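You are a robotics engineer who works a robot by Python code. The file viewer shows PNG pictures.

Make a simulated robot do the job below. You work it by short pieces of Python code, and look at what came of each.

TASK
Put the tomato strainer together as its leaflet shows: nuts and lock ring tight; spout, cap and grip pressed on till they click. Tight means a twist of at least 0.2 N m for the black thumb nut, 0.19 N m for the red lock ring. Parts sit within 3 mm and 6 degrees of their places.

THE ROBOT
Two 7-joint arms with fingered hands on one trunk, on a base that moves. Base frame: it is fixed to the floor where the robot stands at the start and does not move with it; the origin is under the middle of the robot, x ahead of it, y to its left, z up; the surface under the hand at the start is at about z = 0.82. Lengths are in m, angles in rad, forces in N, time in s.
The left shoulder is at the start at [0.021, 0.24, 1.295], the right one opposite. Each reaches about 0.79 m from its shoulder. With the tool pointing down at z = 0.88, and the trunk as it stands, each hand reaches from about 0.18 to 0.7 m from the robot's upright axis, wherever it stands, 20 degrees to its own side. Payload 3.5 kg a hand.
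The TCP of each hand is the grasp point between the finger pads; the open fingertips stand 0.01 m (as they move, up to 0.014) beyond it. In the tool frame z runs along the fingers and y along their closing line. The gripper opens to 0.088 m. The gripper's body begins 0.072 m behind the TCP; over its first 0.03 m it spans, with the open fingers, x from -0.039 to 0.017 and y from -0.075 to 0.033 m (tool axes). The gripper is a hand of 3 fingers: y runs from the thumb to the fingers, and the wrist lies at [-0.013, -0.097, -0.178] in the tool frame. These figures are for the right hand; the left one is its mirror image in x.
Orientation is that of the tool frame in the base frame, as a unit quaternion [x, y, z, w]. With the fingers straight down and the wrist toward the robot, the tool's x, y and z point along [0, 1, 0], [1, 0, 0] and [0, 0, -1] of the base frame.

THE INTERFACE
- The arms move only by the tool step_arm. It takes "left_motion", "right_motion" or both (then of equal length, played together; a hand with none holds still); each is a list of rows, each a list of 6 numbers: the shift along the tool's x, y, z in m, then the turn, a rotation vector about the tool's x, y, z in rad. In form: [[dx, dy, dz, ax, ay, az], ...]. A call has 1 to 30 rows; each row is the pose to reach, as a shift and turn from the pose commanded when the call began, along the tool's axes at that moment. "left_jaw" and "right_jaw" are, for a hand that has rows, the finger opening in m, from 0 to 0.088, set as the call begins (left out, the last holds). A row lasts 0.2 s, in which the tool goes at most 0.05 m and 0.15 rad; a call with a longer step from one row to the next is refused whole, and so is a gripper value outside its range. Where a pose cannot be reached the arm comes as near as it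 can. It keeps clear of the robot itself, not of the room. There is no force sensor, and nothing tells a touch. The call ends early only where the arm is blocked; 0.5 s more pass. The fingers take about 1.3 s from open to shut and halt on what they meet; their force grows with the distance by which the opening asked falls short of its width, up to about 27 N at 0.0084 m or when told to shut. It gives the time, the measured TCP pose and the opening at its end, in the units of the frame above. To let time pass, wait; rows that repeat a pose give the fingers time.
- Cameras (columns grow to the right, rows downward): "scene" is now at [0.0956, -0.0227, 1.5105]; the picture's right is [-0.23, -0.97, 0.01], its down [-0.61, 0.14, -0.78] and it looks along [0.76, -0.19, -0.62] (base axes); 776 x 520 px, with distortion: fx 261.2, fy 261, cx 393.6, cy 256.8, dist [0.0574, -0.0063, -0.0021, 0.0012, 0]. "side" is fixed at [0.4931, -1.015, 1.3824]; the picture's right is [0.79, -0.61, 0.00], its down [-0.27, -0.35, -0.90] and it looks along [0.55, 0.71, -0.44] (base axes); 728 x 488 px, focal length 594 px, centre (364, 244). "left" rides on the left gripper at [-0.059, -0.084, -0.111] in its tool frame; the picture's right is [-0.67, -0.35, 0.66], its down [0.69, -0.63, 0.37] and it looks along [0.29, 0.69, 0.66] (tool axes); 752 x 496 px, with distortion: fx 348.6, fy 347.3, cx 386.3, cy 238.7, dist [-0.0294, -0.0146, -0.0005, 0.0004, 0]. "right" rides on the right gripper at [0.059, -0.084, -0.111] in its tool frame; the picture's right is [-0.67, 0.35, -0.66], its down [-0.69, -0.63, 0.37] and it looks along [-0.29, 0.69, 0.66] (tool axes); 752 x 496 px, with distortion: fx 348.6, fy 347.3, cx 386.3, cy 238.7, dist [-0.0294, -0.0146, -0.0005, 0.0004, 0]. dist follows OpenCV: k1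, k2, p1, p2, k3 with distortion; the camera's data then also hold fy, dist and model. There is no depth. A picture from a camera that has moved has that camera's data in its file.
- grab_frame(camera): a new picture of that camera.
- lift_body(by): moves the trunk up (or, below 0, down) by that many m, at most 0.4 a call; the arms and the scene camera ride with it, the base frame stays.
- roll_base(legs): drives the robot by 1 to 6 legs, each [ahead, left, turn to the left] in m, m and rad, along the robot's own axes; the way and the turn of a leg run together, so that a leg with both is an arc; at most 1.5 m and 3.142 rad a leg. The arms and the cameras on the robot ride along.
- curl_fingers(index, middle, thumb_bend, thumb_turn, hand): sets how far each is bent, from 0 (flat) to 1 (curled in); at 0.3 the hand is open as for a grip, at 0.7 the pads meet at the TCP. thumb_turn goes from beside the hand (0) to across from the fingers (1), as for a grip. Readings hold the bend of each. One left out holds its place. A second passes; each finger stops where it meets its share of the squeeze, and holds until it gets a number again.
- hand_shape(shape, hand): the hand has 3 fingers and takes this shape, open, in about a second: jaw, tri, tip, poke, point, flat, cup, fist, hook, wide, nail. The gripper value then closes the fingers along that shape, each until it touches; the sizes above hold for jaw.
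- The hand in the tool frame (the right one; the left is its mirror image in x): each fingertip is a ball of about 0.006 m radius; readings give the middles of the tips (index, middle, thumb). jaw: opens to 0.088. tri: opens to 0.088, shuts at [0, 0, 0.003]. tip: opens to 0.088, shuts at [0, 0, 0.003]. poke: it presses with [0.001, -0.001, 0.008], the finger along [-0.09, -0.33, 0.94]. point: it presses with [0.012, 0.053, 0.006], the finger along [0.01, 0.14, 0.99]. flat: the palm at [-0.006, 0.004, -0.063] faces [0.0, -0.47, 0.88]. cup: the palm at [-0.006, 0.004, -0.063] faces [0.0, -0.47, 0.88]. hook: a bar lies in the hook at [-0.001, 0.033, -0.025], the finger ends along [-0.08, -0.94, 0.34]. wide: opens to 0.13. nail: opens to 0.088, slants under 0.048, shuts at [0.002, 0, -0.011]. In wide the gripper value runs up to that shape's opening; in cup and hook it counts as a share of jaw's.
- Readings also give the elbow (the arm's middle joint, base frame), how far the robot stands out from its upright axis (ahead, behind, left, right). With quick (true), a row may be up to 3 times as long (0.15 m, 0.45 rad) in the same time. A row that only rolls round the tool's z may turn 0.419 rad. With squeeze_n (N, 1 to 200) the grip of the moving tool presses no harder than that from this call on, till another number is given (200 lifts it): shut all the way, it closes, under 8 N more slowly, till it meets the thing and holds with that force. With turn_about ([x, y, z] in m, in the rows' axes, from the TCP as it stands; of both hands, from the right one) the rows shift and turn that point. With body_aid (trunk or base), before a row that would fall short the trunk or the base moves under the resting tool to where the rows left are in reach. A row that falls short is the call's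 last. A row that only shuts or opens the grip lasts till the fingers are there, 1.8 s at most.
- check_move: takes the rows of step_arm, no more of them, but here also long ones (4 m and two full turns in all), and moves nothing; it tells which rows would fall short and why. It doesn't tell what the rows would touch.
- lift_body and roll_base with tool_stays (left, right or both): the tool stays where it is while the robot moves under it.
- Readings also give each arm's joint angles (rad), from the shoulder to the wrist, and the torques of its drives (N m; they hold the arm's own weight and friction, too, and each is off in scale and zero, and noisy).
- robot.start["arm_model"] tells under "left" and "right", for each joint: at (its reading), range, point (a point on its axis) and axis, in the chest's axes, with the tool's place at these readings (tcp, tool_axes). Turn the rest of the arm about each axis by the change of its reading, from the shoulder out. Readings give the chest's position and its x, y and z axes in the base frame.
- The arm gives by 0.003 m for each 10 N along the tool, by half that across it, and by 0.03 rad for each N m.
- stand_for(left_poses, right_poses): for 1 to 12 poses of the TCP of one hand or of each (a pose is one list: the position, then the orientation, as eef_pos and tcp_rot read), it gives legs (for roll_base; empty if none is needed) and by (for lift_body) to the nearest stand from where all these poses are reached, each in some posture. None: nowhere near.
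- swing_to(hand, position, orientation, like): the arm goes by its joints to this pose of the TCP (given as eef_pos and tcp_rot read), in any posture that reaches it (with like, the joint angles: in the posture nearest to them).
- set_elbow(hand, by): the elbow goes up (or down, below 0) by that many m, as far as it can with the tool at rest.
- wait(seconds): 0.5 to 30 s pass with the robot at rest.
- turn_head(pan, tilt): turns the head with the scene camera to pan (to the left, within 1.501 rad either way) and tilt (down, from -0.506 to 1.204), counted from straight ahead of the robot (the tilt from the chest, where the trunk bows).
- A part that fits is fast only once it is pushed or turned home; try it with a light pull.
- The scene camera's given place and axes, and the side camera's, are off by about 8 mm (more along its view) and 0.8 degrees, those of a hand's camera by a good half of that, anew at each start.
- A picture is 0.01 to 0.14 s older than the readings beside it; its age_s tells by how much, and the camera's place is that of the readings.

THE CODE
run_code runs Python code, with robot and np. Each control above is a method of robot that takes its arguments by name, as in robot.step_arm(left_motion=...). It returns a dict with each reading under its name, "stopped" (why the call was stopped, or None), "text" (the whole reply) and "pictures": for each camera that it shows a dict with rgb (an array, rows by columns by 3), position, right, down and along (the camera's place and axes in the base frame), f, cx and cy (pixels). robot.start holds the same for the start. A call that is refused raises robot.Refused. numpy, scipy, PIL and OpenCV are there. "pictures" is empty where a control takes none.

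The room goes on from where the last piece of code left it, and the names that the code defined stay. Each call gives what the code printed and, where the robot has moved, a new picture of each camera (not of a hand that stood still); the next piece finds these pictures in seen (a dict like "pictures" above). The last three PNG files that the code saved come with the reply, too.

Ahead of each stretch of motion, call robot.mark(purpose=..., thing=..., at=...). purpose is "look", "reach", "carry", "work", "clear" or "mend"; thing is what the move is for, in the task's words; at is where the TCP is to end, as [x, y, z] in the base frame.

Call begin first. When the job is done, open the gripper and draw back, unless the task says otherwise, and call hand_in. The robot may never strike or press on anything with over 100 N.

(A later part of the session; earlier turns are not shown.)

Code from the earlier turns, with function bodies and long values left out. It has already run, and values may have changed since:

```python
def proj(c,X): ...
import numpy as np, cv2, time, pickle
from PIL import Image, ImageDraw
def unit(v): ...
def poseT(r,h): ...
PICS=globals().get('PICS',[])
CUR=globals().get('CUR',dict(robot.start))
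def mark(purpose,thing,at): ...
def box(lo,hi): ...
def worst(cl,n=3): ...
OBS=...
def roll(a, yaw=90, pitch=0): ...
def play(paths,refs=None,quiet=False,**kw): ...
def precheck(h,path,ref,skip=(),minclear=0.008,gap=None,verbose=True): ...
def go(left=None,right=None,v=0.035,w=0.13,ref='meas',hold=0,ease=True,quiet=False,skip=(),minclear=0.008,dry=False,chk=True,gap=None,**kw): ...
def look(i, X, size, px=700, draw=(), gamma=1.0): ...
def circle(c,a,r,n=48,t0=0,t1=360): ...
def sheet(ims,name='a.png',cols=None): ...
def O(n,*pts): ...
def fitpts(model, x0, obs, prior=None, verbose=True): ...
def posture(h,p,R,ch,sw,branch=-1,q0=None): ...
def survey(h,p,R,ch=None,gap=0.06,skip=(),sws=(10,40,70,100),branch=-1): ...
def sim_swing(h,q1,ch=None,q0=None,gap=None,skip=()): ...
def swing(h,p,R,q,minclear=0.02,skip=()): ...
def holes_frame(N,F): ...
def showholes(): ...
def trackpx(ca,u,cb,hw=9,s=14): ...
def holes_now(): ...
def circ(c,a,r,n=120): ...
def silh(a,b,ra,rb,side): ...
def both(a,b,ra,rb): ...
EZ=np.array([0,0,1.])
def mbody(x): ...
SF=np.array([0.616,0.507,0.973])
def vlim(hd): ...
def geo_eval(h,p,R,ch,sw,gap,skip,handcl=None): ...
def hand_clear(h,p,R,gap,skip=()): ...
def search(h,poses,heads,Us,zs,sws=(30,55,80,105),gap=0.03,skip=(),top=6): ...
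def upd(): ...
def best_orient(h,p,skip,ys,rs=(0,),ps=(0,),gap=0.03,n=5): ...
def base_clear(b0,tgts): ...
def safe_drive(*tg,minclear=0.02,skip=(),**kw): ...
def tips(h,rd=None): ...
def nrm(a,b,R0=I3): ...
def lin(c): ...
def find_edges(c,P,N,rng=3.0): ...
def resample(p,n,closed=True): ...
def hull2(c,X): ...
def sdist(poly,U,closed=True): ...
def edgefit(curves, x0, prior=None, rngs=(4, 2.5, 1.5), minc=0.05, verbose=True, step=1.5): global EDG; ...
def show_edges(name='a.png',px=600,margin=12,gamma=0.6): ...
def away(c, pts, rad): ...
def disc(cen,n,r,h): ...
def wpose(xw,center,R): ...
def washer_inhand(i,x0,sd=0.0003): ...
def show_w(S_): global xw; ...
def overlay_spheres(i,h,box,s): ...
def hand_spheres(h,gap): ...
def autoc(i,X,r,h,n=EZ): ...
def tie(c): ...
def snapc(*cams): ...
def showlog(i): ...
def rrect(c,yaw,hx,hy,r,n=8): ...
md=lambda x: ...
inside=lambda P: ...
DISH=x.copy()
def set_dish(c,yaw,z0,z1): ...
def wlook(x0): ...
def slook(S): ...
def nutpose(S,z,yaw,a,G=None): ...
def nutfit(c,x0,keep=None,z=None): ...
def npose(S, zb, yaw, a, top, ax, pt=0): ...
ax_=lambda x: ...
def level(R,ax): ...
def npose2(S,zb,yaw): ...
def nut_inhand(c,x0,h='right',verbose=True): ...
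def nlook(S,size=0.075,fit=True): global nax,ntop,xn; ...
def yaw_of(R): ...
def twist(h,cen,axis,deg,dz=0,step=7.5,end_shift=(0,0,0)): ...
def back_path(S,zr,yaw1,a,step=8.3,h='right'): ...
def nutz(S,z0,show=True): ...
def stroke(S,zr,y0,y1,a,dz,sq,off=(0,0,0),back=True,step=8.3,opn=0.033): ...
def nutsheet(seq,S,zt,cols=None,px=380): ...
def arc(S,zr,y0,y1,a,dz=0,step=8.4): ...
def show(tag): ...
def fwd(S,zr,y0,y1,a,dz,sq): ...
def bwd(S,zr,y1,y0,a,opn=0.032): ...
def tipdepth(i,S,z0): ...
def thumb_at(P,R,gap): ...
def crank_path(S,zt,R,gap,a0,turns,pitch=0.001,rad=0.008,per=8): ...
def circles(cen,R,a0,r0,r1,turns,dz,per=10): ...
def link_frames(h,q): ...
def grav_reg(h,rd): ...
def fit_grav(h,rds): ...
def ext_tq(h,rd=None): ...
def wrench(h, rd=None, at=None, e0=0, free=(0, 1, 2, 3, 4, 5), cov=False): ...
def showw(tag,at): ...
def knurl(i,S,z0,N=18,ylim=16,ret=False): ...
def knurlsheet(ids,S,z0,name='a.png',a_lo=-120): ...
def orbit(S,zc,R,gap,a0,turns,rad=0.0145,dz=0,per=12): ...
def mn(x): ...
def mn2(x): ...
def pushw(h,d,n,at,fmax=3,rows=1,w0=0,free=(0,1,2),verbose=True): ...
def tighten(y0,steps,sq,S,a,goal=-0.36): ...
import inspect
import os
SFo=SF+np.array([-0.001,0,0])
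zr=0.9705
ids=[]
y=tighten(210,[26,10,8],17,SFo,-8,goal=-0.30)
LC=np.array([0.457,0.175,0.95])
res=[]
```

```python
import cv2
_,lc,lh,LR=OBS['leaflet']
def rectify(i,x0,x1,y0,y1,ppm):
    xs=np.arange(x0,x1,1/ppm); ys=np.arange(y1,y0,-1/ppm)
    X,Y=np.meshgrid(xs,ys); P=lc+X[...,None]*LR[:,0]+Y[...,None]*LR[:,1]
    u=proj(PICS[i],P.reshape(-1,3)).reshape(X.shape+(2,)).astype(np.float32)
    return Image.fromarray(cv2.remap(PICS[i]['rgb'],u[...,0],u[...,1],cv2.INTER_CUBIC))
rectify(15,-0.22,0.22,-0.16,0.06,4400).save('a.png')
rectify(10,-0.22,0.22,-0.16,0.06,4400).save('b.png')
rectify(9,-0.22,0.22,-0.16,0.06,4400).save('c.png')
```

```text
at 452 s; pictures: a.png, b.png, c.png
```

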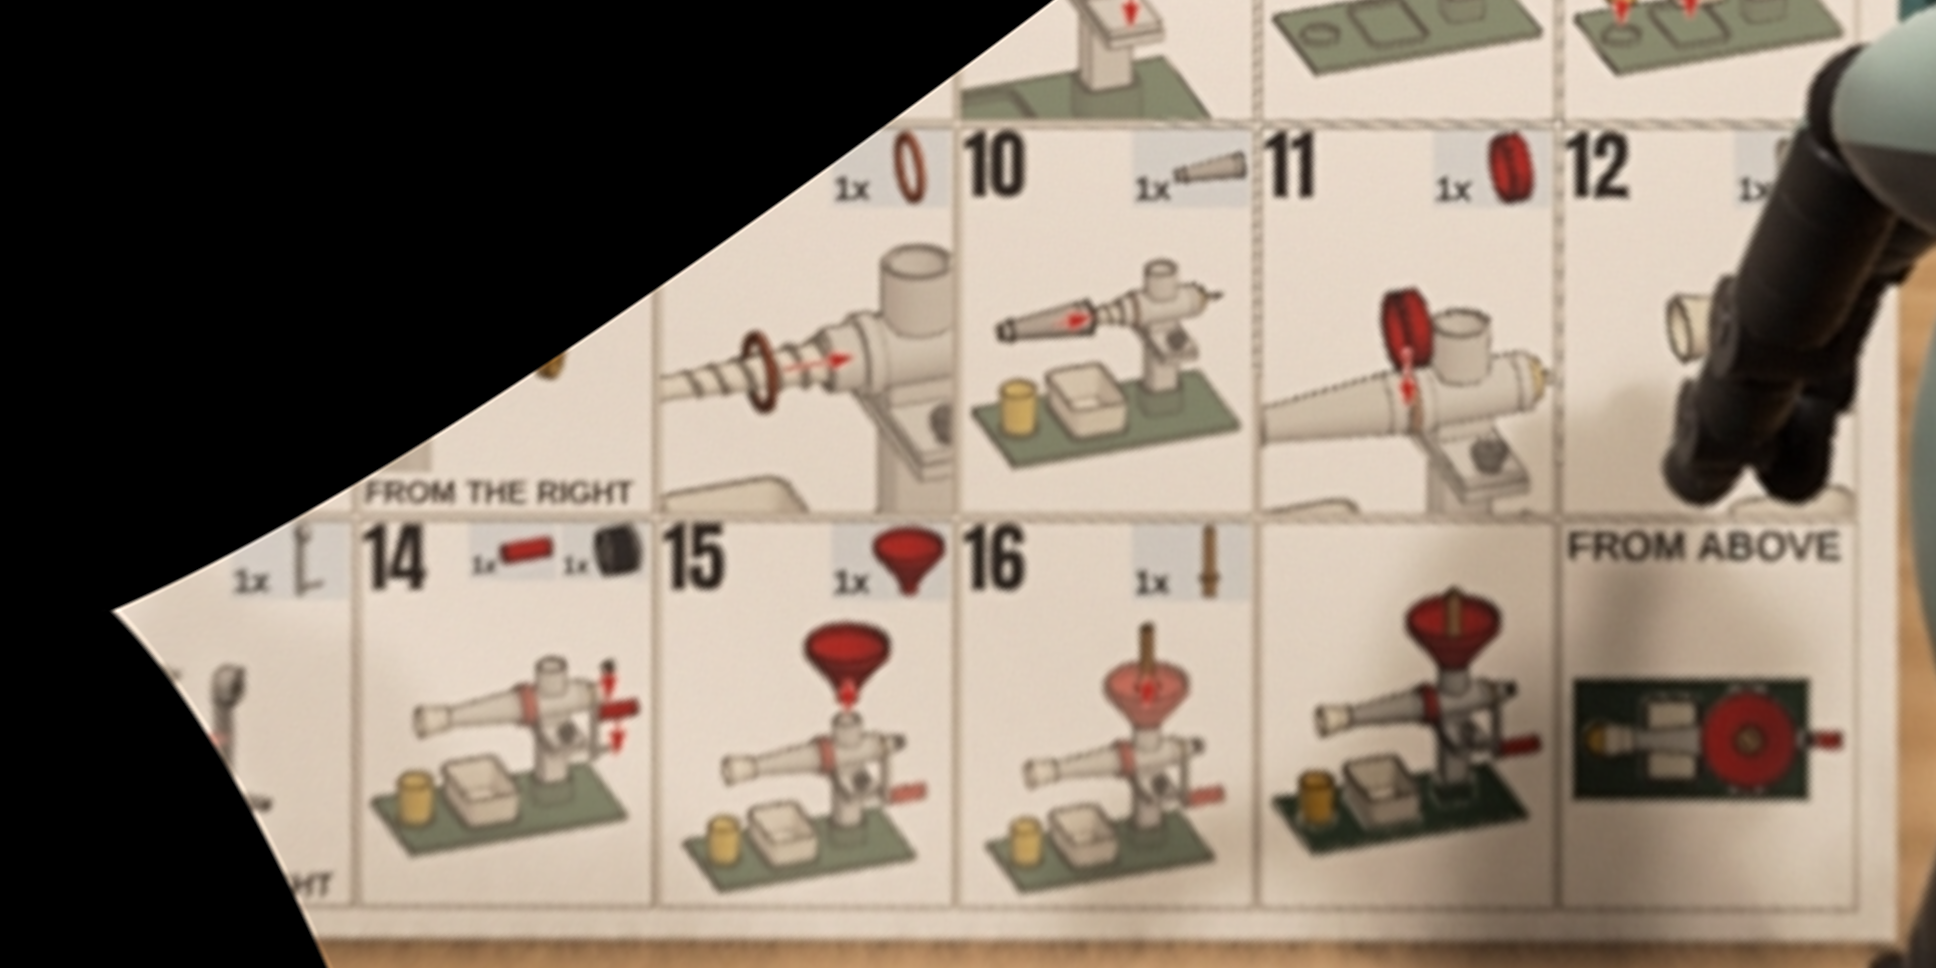

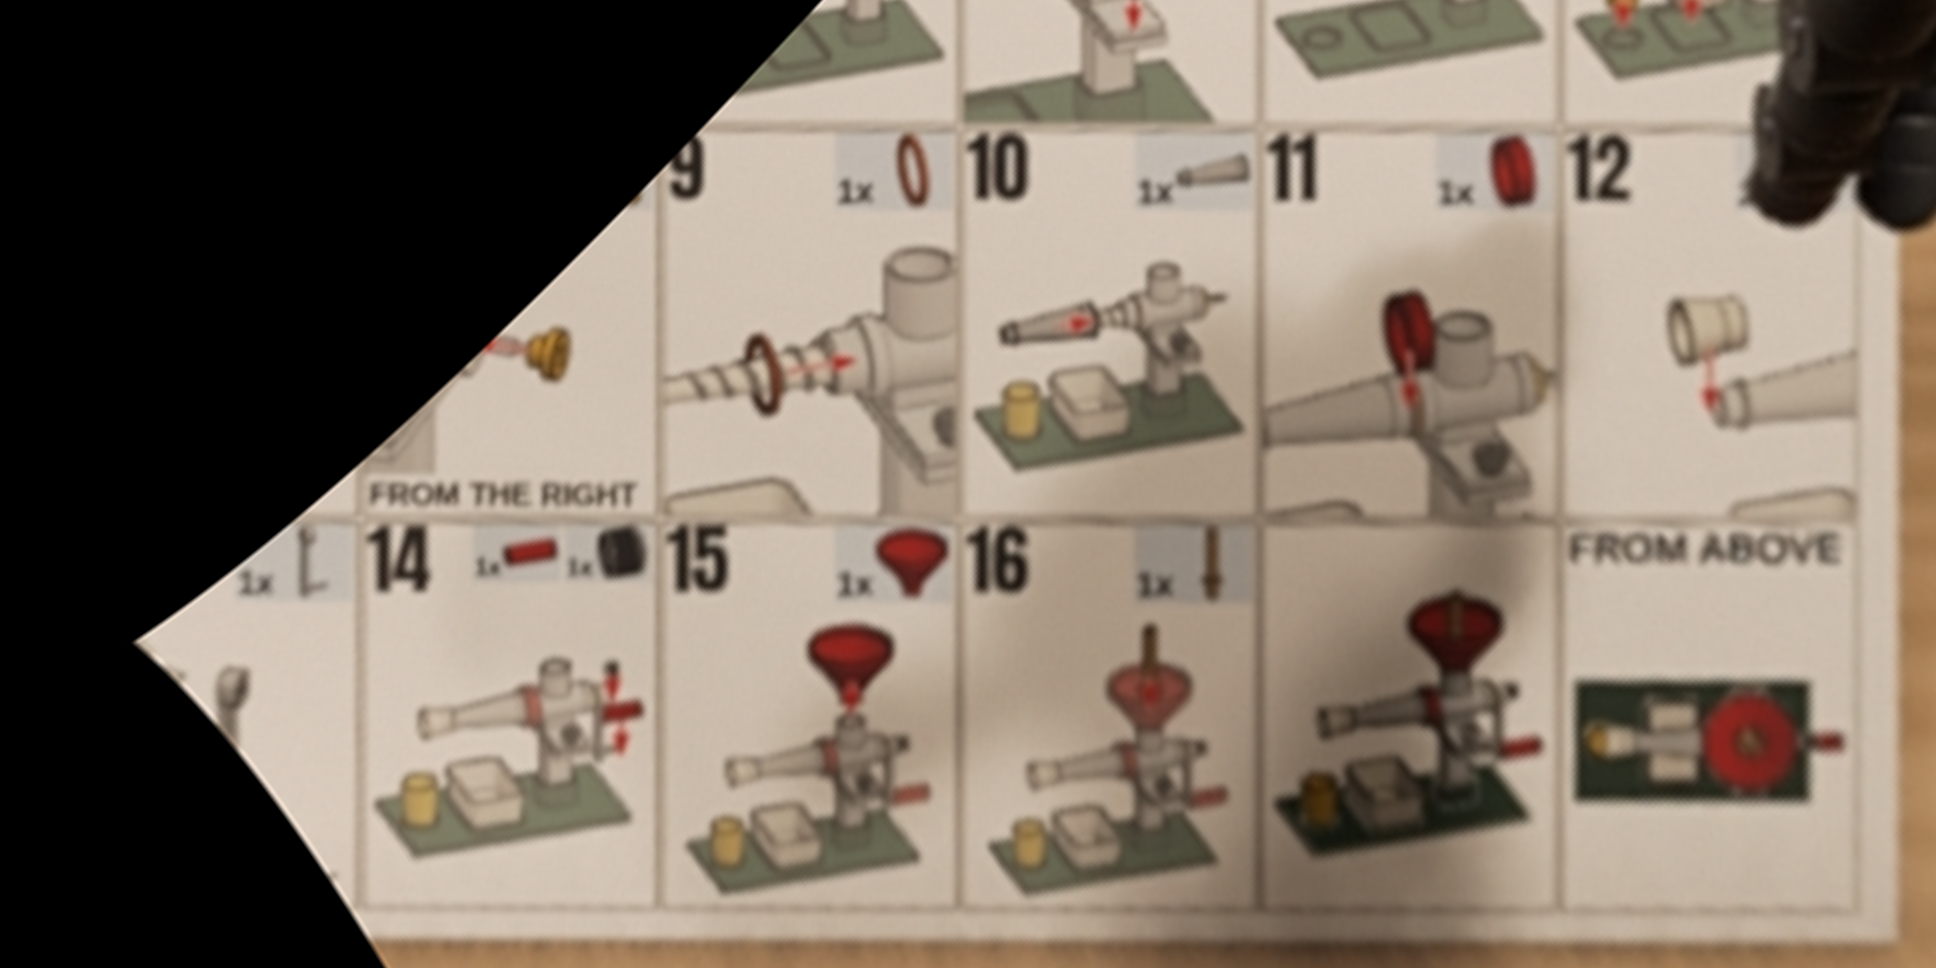

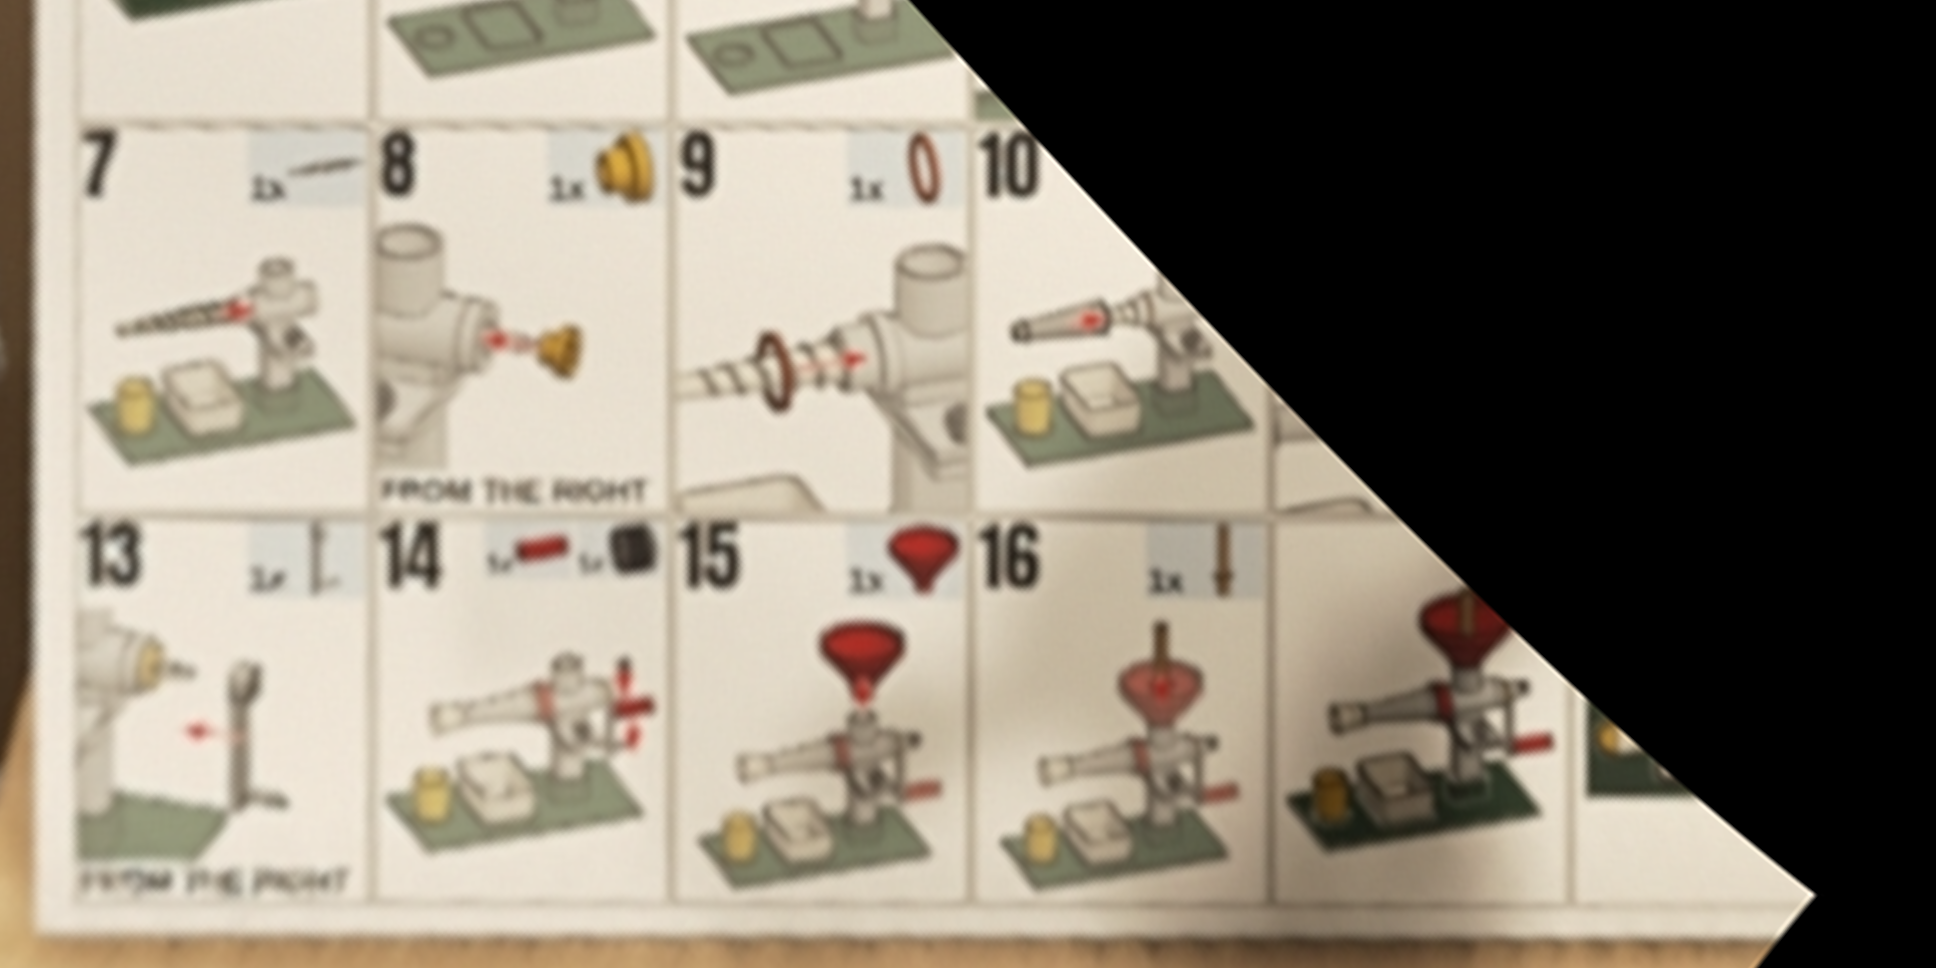

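```python
X=np.array([0.46,0.449,0.832])
res=[]
for c in PICS:
    d=(X-c['position']); z=d@c['along']
    if z<=0.05: continue
    u=proj(c,X); H,W=c['rgb'].shape[:2]
    if 30<u[0]<W-30 and 30<u[1]<H-30 and c['cam'] in('left','right'): res.append((round(c['f']/np.linalg.norm(d)),c['id'],c['cam'],np.round(u).tolist(),np.round(c['position'],2).tolist()))
res.sort(key=lambda a:-a[0])
for r in res[:60]: print(r)
sheet([look(i,X,0.24,640,gamma=0.6) for i in (140,190,198,136,137,139)],'a.png',3)
```

```text
(1128, 40, 'right', [228.0, 350.0], [0.7, 0.36, 1.01])
(1122, 42, 'right', [229.0, 349.0], [0.7, 0.36, 1.01])
(1118, 41, 'right', [231.0, 356.0], [0.7, 0.36, 1.01])
(1113, 140, 'right', [116.0, 198.0], [0.63, 0.4, 1.09])
(1065, 39, 'right', [246.0, 373.0], [0.7, 0.36, 1.04])
(1060, 29, 'right', [244.0, 377.0], [0.7, 0.36, 1.04])
(1039, 30, 'right', [251.0, 385.0], [0.7, 0.36, 1.05])
(1037, 36, 'right', [254.0, 382.0], [0.7, 0.36, 1.05])
(1026, 26, 'right', [263.0, 393.0], [0.7, 0.36, 1.06])
(1024, 33, 'right', [256.0, 387.0], [0.68, 0.37, 1.08])
(1017, 171, 'right', [255.0, 189.0], [0.68, 0.43, 1.1])
(1000, 202, 'right', [274.0, 188.0], [0.69, 0.44, 1.1])
(998, 167, 'right', [273.0, 188.0], [0.69, 0.44, 1.1])
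(989, 78, 'right', [51.0, 221.0], [0.55, 0.35, 1.16])
(986, 170, 'right', [293.0, 193.0], [0.7, 0.45, 1.1])
(982, 201, 'right', [296.0, 194.0], [0.7, 0.45, 1.1])
(981, 100, 'right', [320.0, 209.0], [0.7, 0.47, 1.09])
(978, 157, 'right', [311.0, 225.0], [0.68, 0.47, 1.11])
(978, 185, 'right', [360.0, 283.0], [0.67, 0.31, 1.08])
(974, 184, 'right', [360.0, 282.0], [0.67, 0.31, 1.08])
(974, 186, 'right', [361.0, 282.0], [0.67, 0.31, 1.08])
(971, 97, 'right', [319.0, 213.0], [0.7, 0.47, 1.1])
(971, 147, 'right', [313.0, 203.0], [0.7, 0.46, 1.1])
(971, 155, 'right', [310.0, 221.0], [0.69, 0.47, 1.11])
(971, 166, 'right', [313.0, 200.0], [0.7, 0.46, 1.1])
(969, 156, 'right', [311.0, 223.0], [0.69, 0.47, 1.11])
(968, 99, 'right', [318.0, 210.0], [0.7, 0.48, 1.1])
(967, 200, 'right', [321.0, 206.0], [0.7, 0.47, 1.1])
(966, 67, 'right', [35.0, 236.0], [0.54, 0.36, 1.17])
(966, 71, 'right', [35.0, 236.0], [0.54, 0.36, 1.17])
(966, 72, 'right', [35.0, 236.0], [0.54, 0.36, 1.17])
(966, 73, 'right', [35.0, 236.0], [0.54, 0.36, 1.17])
(966, 74, 'right', [35.0, 236.0], [0.54, 0.36, 1.17])
(966, 76, 'right', [49.0, 227.0], [0.55, 0.36, 1.17])
(965, 183, 'right', [359.0, 280.0], [0.68, 0.31, 1.09])
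(963, 182, 'right', [358.0, 279.0], [0.68, 0.31, 1.09])
(961, 55, 'right', [46.0, 232.0], [0.54, 0.36, 1.17])
(961, 169, 'right', [336.0, 213.0], [0.71, 0.47, 1.1])
(959, 63, 'right', [59.0, 223.0], [0.55, 0.35, 1.17])
(955, 59, 'right', [60.0, 220.0], [0.55, 0.35, 1.17])
(947, 131, 'right', [388.0, 264.0], [0.7, 0.32, 1.08])
(947, 195, 'right', [343.0, 216.0], [0.68, 0.29, 1.08])
(946, 168, 'right', [370.0, 239.0], [0.71, 0.5, 1.1])
(944, 139, 'right', [343.0, 244.0], [0.72, 0.49, 1.09])
(942, 163, 'right', [377.0, 250.0], [0.71, 0.51, 1.1])
(941, 154, 'right', [378.0, 250.0], [0.71, 0.51, 1.1])
(941, 162, 'right', [375.0, 248.0], [0.71, 0.51, 1.1])
(940, 95, 'right', [315.0, 215.0], [0.7, 0.47, 1.11])
(940, 152, 'right', [379.0, 249.0], [0.71, 0.51, 1.1])
(940, 158, 'right', [378.0, 246.0], [0.71, 0.51, 1.1])
(940, 159, 'right', [378.0, 246.0], [0.71, 0.51, 1.1])
(940, 164, 'right', [378.0, 249.0], [0.71, 0.51, 1.1])
(939, 141, 'right', [375.0, 248.0], [0.71, 0.51, 1.1])
(939, 150, 'right', [378.0, 248.0], [0.71, 0.51, 1.1])
(939, 160, 'right', [378.0, 246.0], [0.71, 0.51, 1.1])
(939, 161, 'right', [377.0, 247.0], [0.71, 0.51, 1.1])
(939, 165, 'right', [378.0, 248.0], [0.71, 0.51, 1.1])
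(939, 190, 'right', [353.0, 230.0], [0.68, 0.29, 1.08])
(938, 143, 'right', [376.0, 250.0], [0.71, 0.51, 1.1])
(938, 148, 'right', [378.0, 247.0], [0.71, 0.51, 1.1])
at 452 s; pictures: a.png
```

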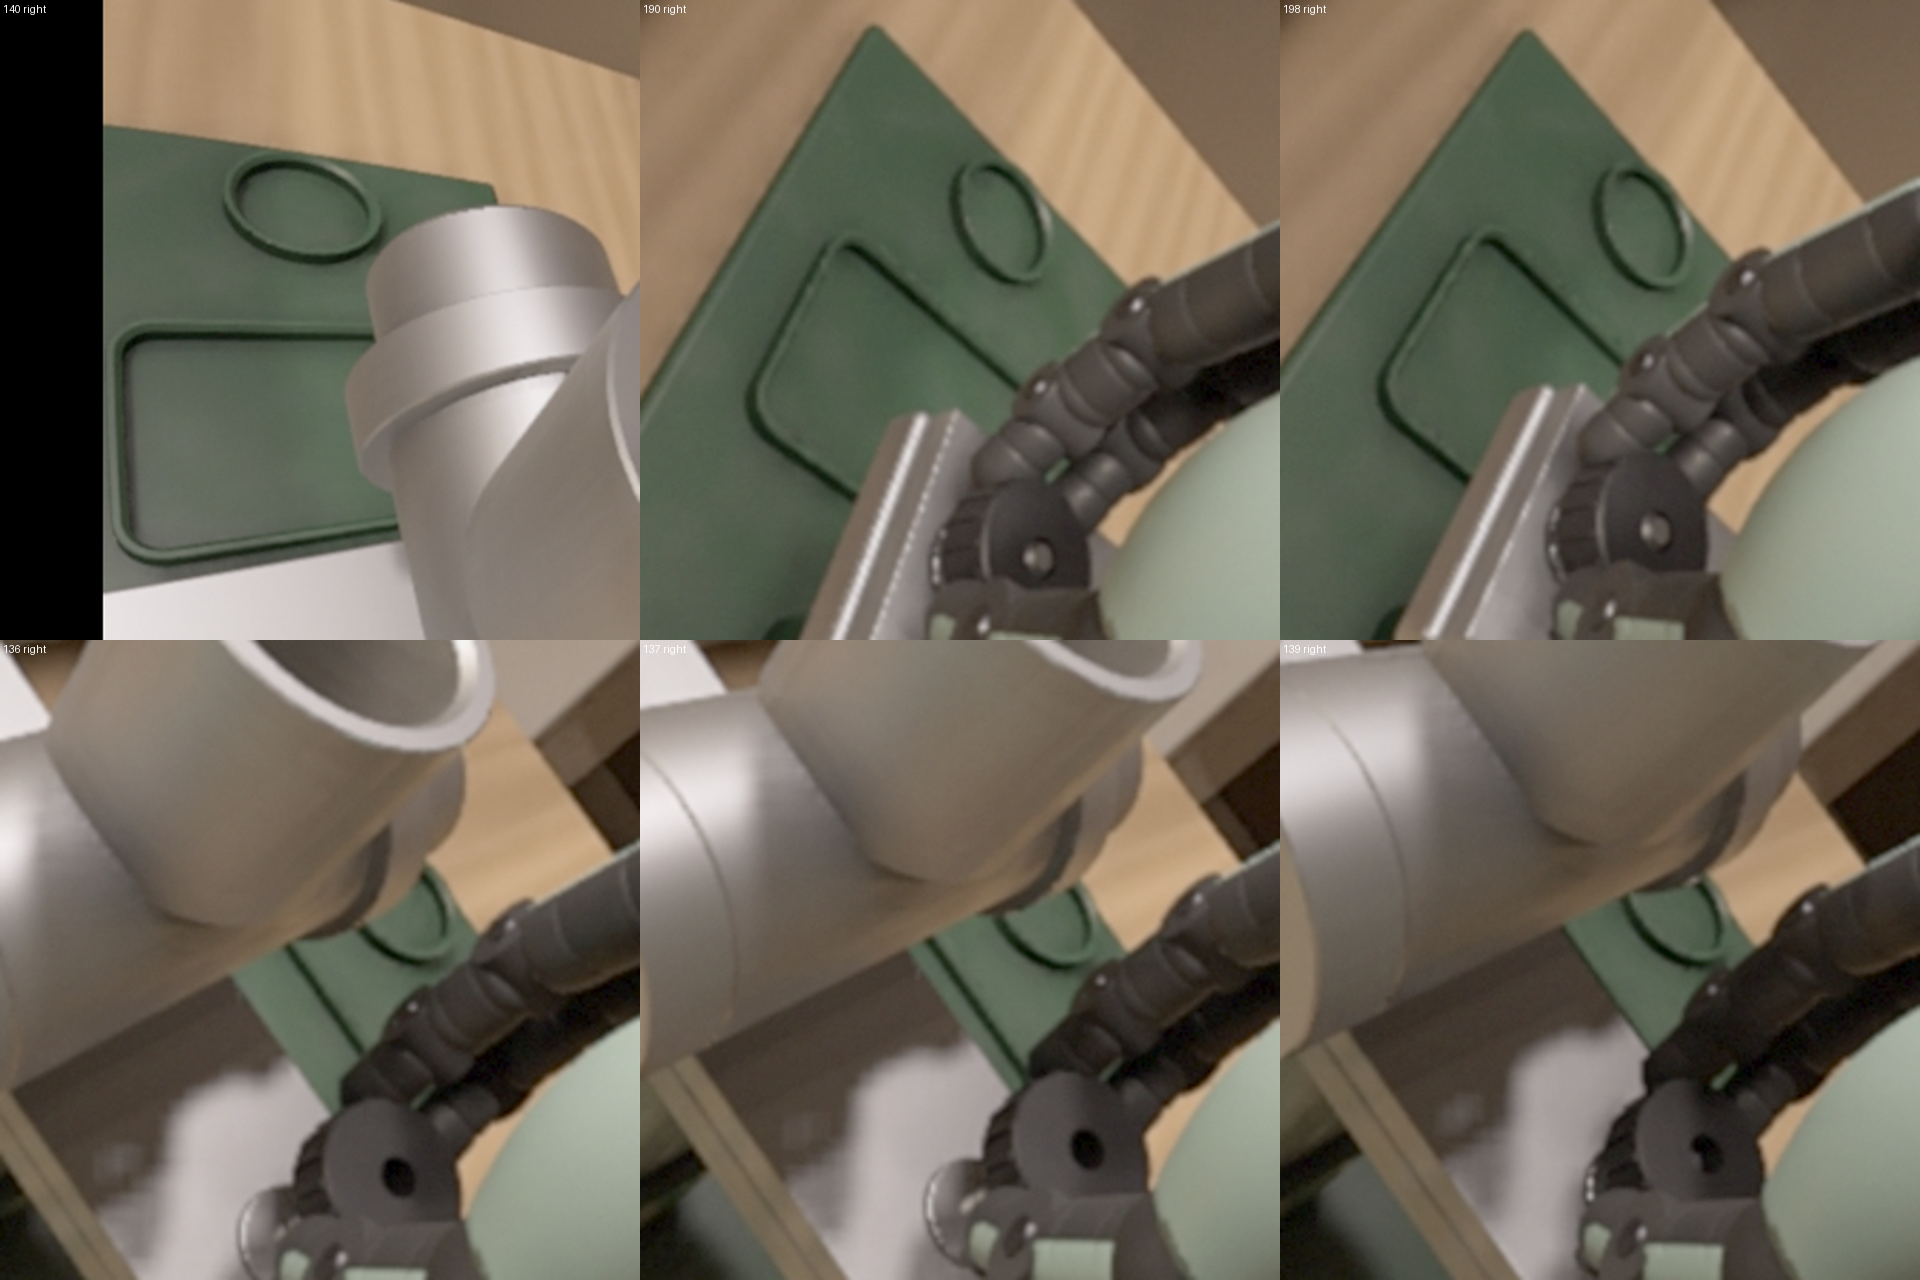

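```python
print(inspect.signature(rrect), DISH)
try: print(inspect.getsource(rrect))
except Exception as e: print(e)
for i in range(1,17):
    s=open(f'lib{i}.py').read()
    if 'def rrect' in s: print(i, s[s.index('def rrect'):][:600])
dr=[circle([0.411,0.449,0.834],EZ,0.026)]
sheet([look(i,X,0.24,640,draw=dr,gamma=0.6) for i in (26,29,33,40,140,78)],'a.png',3)
```

```text
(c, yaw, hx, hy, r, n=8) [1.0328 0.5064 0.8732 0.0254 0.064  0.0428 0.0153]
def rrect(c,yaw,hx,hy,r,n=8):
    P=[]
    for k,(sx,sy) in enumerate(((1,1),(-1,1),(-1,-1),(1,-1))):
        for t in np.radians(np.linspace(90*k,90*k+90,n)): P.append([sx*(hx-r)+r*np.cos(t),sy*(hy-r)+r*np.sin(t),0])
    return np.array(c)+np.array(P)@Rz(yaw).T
at 452 s; pictures: a.png
```

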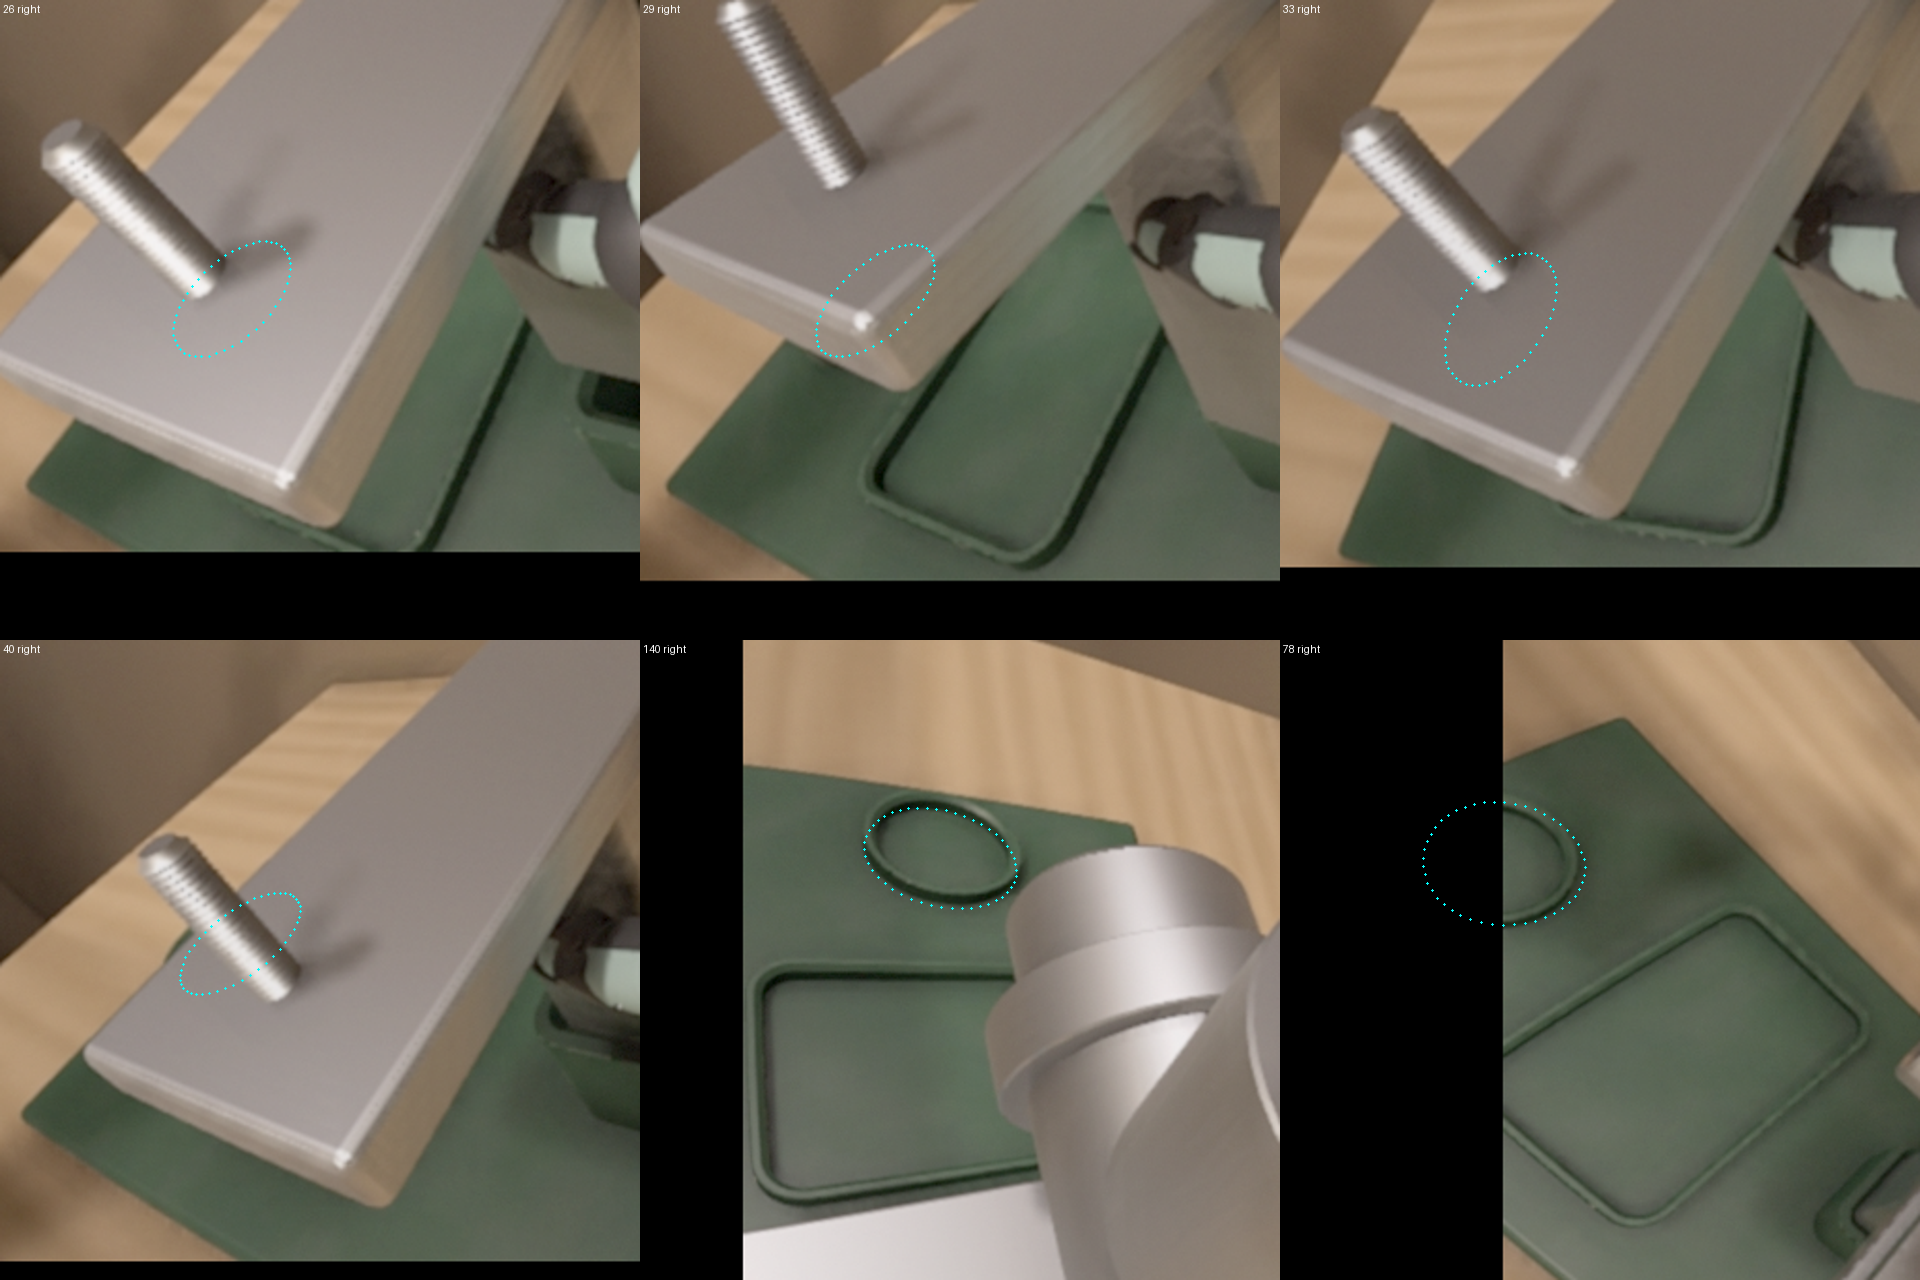

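```python
obs=[('fr',o) for o in O('a',(900,967),(800,969),(1000,968),(760,1050),(761,1130),(850,1189),(950,1176),(1020,1166),(1600,995),(1680,943),(1790,950),(1840,995),(1800,1097),(1710,1175),(1570,1172),(1530,1140),(900,510),(950,535),(1090,455),(1130,380),(900,412))]
obs+=[('ri',o) for o in O('a',(940,797),(868,835),(890,872),(960,893),(1016,858),(990,815),(1530,807),(1570,850),(1545,903))]
def mdl(x):
    fr=rrect([x[0],x[1],x[2]],90+x[3]*100,x[4],x[5],0.012); ri=circle([x[6],x[7],x[2]],EZ,x[8],60)
    return dict(fr=np.r_[fr,fr[:1]],ri=np.r_[ri,ri[:1]])
xr=fitpts(mdl,[0.51,0.449,0.835,0,0.06,0.04,0.405,0.449,0.026],obs)
M=mdl(xr); dr=[resample(M['fr'][:,:2],120)[0],M['ri']]; dr[0]=np.c_[dr[0],np.ones(120)*xr[2]]
sheet([look(i,X,0.24,640,draw=dr,gamma=0.6) for i in (190,29,198,183,140,78)],'a.png',3)
```

```text
fit [ 0.5094  0.4452  0.8397 -0.0077  0.0578  0.0394  0.4087  0.4484  0.0249] sd [0.26 0.26 0.44 3.75 0.24 0.17 0.42 0.31 0.23] res [ 2.1  0.2  2.3 -4.9 -3.7 -1.8 -0.5 -0.1 -2.8 -1.3 -0.7  0.7  0.2  0.6 -0.3  0.9  3.4  4.4  0.4  1.  -0.1  0.5 -0.7  0.5 -0.   1.2  1.8 -2.6 -3.   0.4]
at 452 s; pictures: a.png
```

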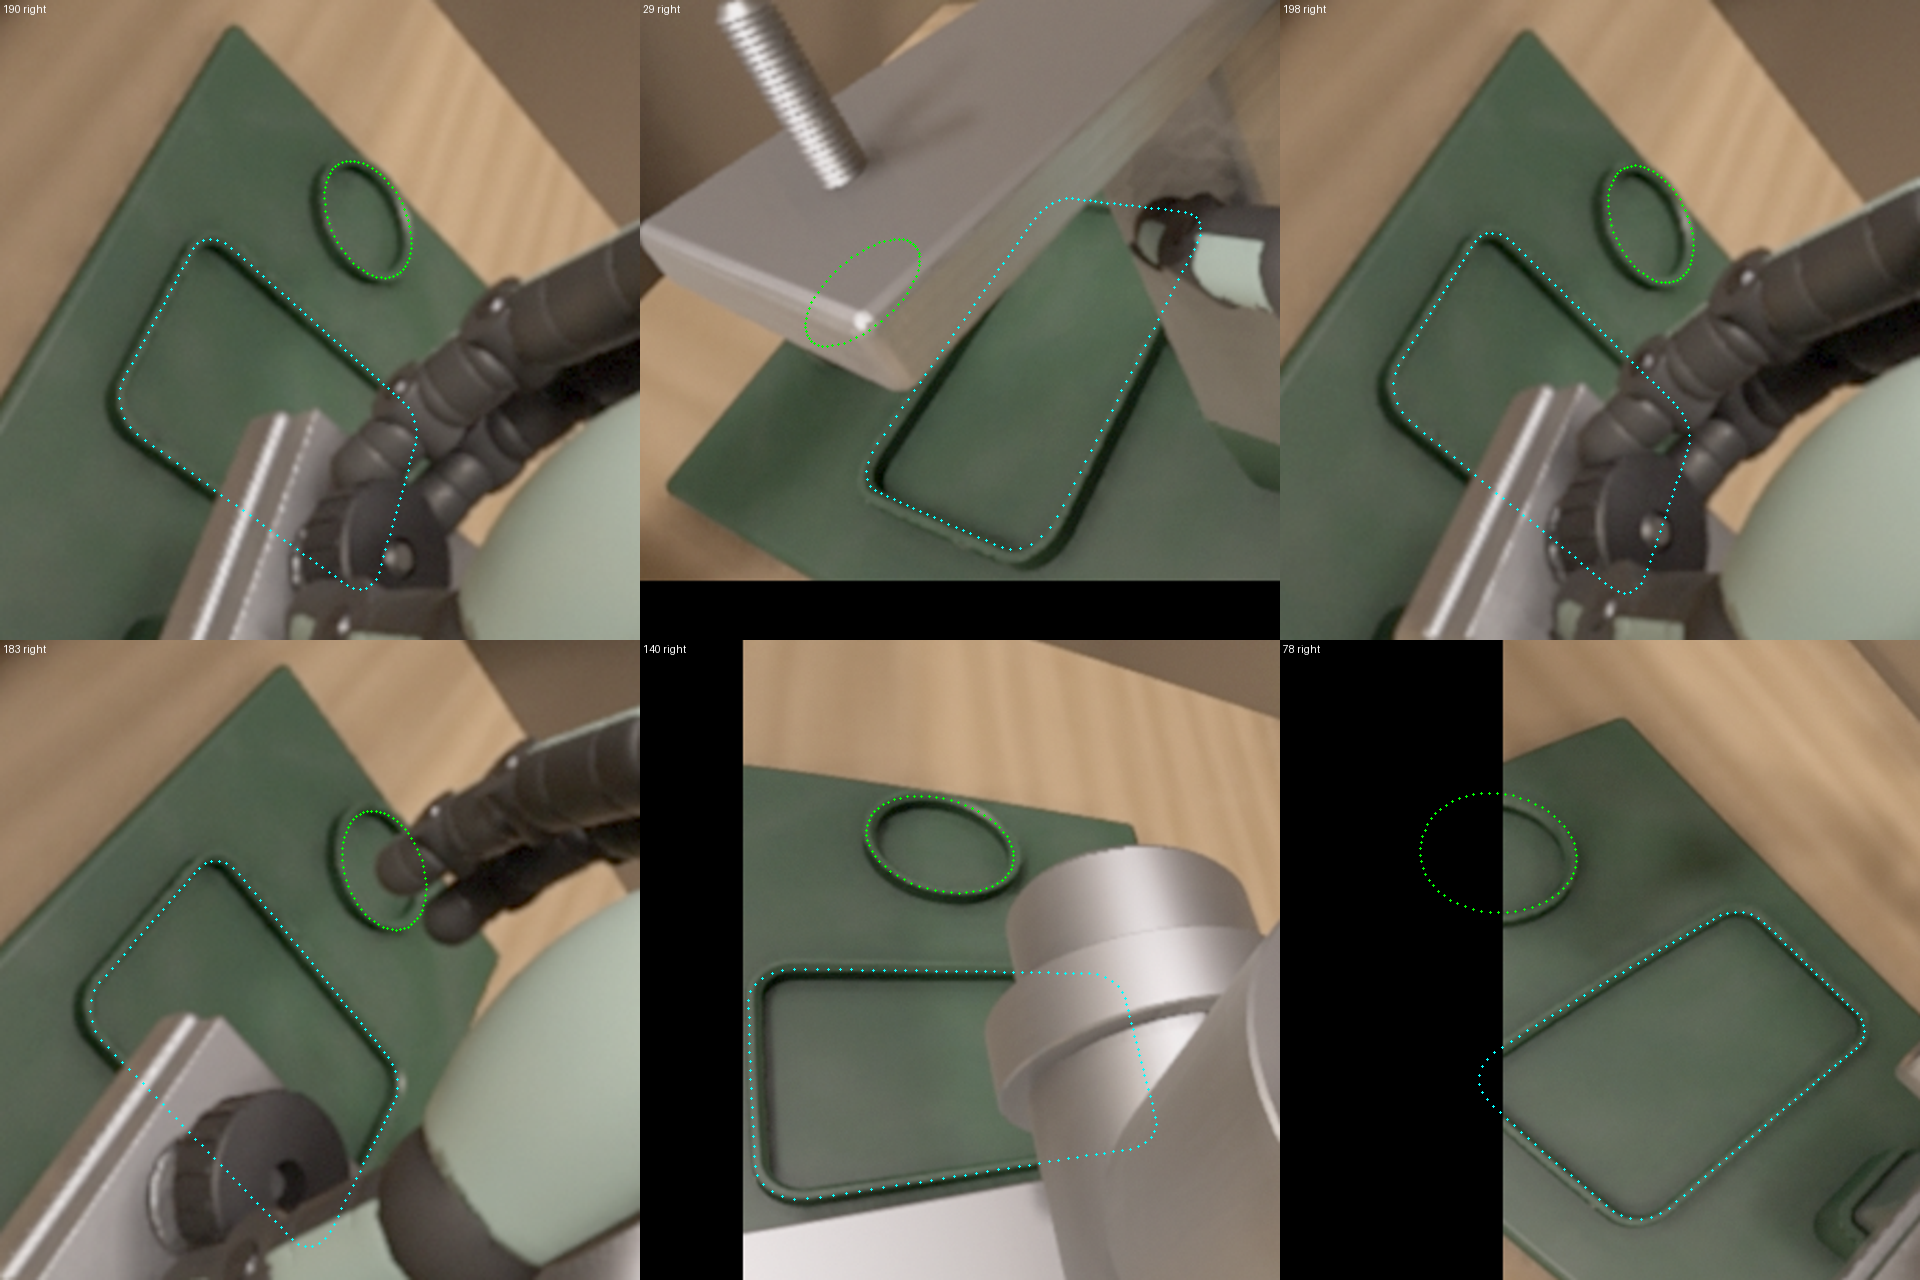

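```python
OBS['strut']=box([0.247,0.10,0.82],[0.667,0.275,0.826])
DP=np.array([0.5094,0.4458,0.833]); CP=np.array([0.4078,0.4468,0.833])
for off in (0,-0.02):
  for yaw in (180,0):
    for a in (-60,-50,-40,-30,0,30,40,50,60):
        p=np.array([DP[0],DP[1]+off,0.833+0.047-0.014]); R=roll(a,yaw)
        cl=hand_clear('right',p,R,0.095,()); cl2=hand_clear('left',p,R,0.095,())
        print(off,yaw,a,'z',np.round(R[:,2],2),'| R',worst(cl),'| L',worst(cl2))
```

```text
0 180 -60 z [-0.   -0.87 -0.5 ] | R nutF/cam -9 postP/cam -5 wall/wrist 17 | L postP/wrist 3 nutF/wrist 18 socket/thumb 21
0 180 -50 z [-0.   -0.77 -0.64] | R nutF/cam 1 postP/wrist 3 hTube/cam 10 | L postP/wrist -9 nutF/wrist 2 socket/thumb 21
0 180 -40 z [-0.   -0.64 -0.77] | R hTube/cam -11 postP/wrist -9 hNeck/cam -7 | L nutF/wrist -8 postP/wrist -7 hTube/palm 19
0 180 -30 z [-0.   -0.5  -0.87] | R hTube/cam -29 hNeck/cam -22 hCollar/cam -12 | L nutF/wrist -5 hCollar/wrist -2 hTube/palm -1
0 180 0 z [ 0.  0. -1.] | R hNeck/wrist -50 hTube/wrist -41 hCollar/wrist -32 | L hNeck/wrist -50 hTube/wrist -43 hCollar/wrist -33
0 180 30 z [ 0.    0.5  -0.87] | R nutN/wrist -5 hCollar/wrist -4 hTube/palm -3 | L hTube/cam -30 hNeck/cam -22 hCollar/cam -12
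0 180 40 z [ 0.    0.64 -0.77] | R nutN/wrist -9 postP/wrist -7 hTube/palm 17 | L hTube/cam -13 postP/wrist -9 hNeck/cam -8
0 180 50 z [ 0.    0.77 -0.64] | R postP/wrist -9 nutN/wrist 2 socket/thumb 21 | L nutN/cam 1 postP/wrist 2 hTube/cam 8
0 180 60 z [ 0.    0.87 -0.5 ] | R postP/wrist 2 nutN/wrist 17 socket/thumb 21 | L nutN/cam -9 postP/cam -5 gbase/finger 20
0 0 -60 z [-0.    0.87 -0.5 ] | R socket/finger 20 gbase/finger 20 postS/finger 25 | L socket/finger 20 gbase/finger 24 postS/finger 24
0 0 -50 z [-0.    0.77 -0.64] | R socket/finger 20 gbase/finger 21 postS/finger 24 | L socket/finger 21 gbase/finger 24 postS/finger 24
0 0 -40 z [-0.    0.64 -0.77] | R socket/finger 21 gbase/finger 21 postS/finger 24 | L socket/finger 21 postS/finger 24 gbase/finger 24
0 0 -30 z [-0.    0.5  -0.87] | R socket/finger 21 gbase/finger 22 postS/finger 24 | L socket/finger 21 postS/finger 24 gbase/finger 24
0 0 0 z [ 0.  0. -1.] | R socket/finger 21 hTube/finger 22 postS/finger 24 | L socket/finger 21 hTube/finger 21 postS/finger 24
0 0 30 z [ 0.   -0.5  -0.87] | R socket/finger 21 postS/finger 24 gbase/finger 24 | L socket/finger 21 gbase/finger 22 postS/finger 24
0 0 40 z [ 0.   -0.64 -0.77] | R socket/finger 21 postS/finger 24 gbase/finger 24 | L socket/finger 21 gbase/finger 21 postS/finger 24
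0 0 50 z [ 0.   -0.77 -0.64] | R socket/finger 21 gbase/finger 24 postS/finger 24 | L socket/finger 20 gbase/finger 21 postS/finger 24
0 0 60 z [ 0.   -0.87 -0.5 ] | R socket/finger 20 gbase/finger 24 postS/finger 24 | L wall/wrist 17 socket/finger 20 gbase/finger 20
-0.02 180 -60 z [-0.   -0.87 -0.5 ] | R nutF/cam -8 postP/cam -5 hTube/cam 12 | L postP/wrist -13 nutF/wrist 0 socket/thumb 21
-0.02 180 -50 z [-0.   -0.77 -0.64] | R postP/wrist -12 hTube/cam -10 hNeck/cam -4 | L postP/wrist -17 nutF/wrist -14 socket/thumb 21
-0.02 180 -40 z [-0.   -0.64 -0.77] | R hTube/cam -29 hNeck/cam -21 postP/wrist -16 | L nutF/wrist -16 postP/wrist -7 hCollar/wrist -0
-0.02 180 -30 z [-0.   -0.5  -0.87] | R hTube/cam -34 hNeck/cam -16 nutF/wrist -16 | L hCollar/wrist -21 hTube/wrist -20 postP/cam -12
-0.02 180 0 z [ 0.  0. -1.] | R hNeck/wrist -50 hTube/wrist -46 hCollar/wrist -34 | L hNeck/wrist -36 hCollar/wrist -26 hTube/wrist -25
-0.02 180 30 z [ 0.    0.5  -0.87] | R nutN/wrist -0 postP/wrist 2 hTube/palm 16 | L hTube/cam -15 hNeck/cam -11 hCollar/cam -5
-0.02 180 40 z [ 0.    0.64 -0.77] | R postP/wrist -2 nutN/wrist 5 socket/thumb 20 | L nutN/cam 5 hTube/cam 6 postP/wrist 7
-0.02 180 50 z [ 0.    0.77 -0.64] | R postP/wrist 7 nutN/wrist 20 socket/thumb 21 | L nutN/cam 1 postP/cam 8 socket/thumb 21
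-0.02 180 60 z [ 0.    0.87 -0.5 ] | R postP/palm 18 socket/thumb 21 gbase/finger 24 | L nutN/cam 3 postP/cam 11 gbase/finger 20
-0.02 0 -60 z [-0.    0.87 -0.5 ] | R gbase/finger 20 socket/finger 21 postS/finger 26 | L socket/finger 21 gbase/finger 24 postS/finger 26
-0.02 0 -50 z [-0.    0.77 -0.64] | R gbase/finger 21 socket/finger 21 postS/finger 26 | L socket/finger 21 gbase/finger 24 postS/finger 25
-0.02 0 -40 z [-0.    0.64 -0.77] | R socket/finger 21 gbase/finger 21 postS/finger 26 | L socket/finger 21 gbase/finger 24 postS/finger 25
-0.02 0 -30 z [-0.    0.5  -0.87] | R socket/finger 21 gbase/finger 22 postS/finger 25 | L socket/finger 21 gbase/finger 24 postS/finger 25
-0.02 0 0 z [ 0.  0. -1.] | R socket/finger 21 hTube/finger 21 postS/finger 24 | L socket/finger 21 hTube/finger 21 postS/finger 24
-0.02 0 30 z [ 0.   -0.5  -0.87] | R socket/finger 21 postS/finger 24 hTube/finger 24 | L socket/finger 21 gbase/finger 22 postS/finger 24
-0.02 0 40 z [ 0.   -0.64 -0.77] | R socket/finger 21 postS/finger 24 gbase/finger 24 | L socket/finger 21 gbase/finger 21 postS/finger 24
-0.02 0 50 z [ 0.   -0.77 -0.64] | R socket/finger 21 postS/finger 24 gbase/finger 24 | L socket/finger 20 gbase/finger 21 postS/finger 24
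-0.02 0 60 z [ 0.   -0.87 -0.5 ] | R socket/finger 20 postS/finger 24 gbase/finger 24 | L socket/finger 20 gbase/finger 20 postS/finger 24
at 452 s; pictures: none, as the robot has not moved
```

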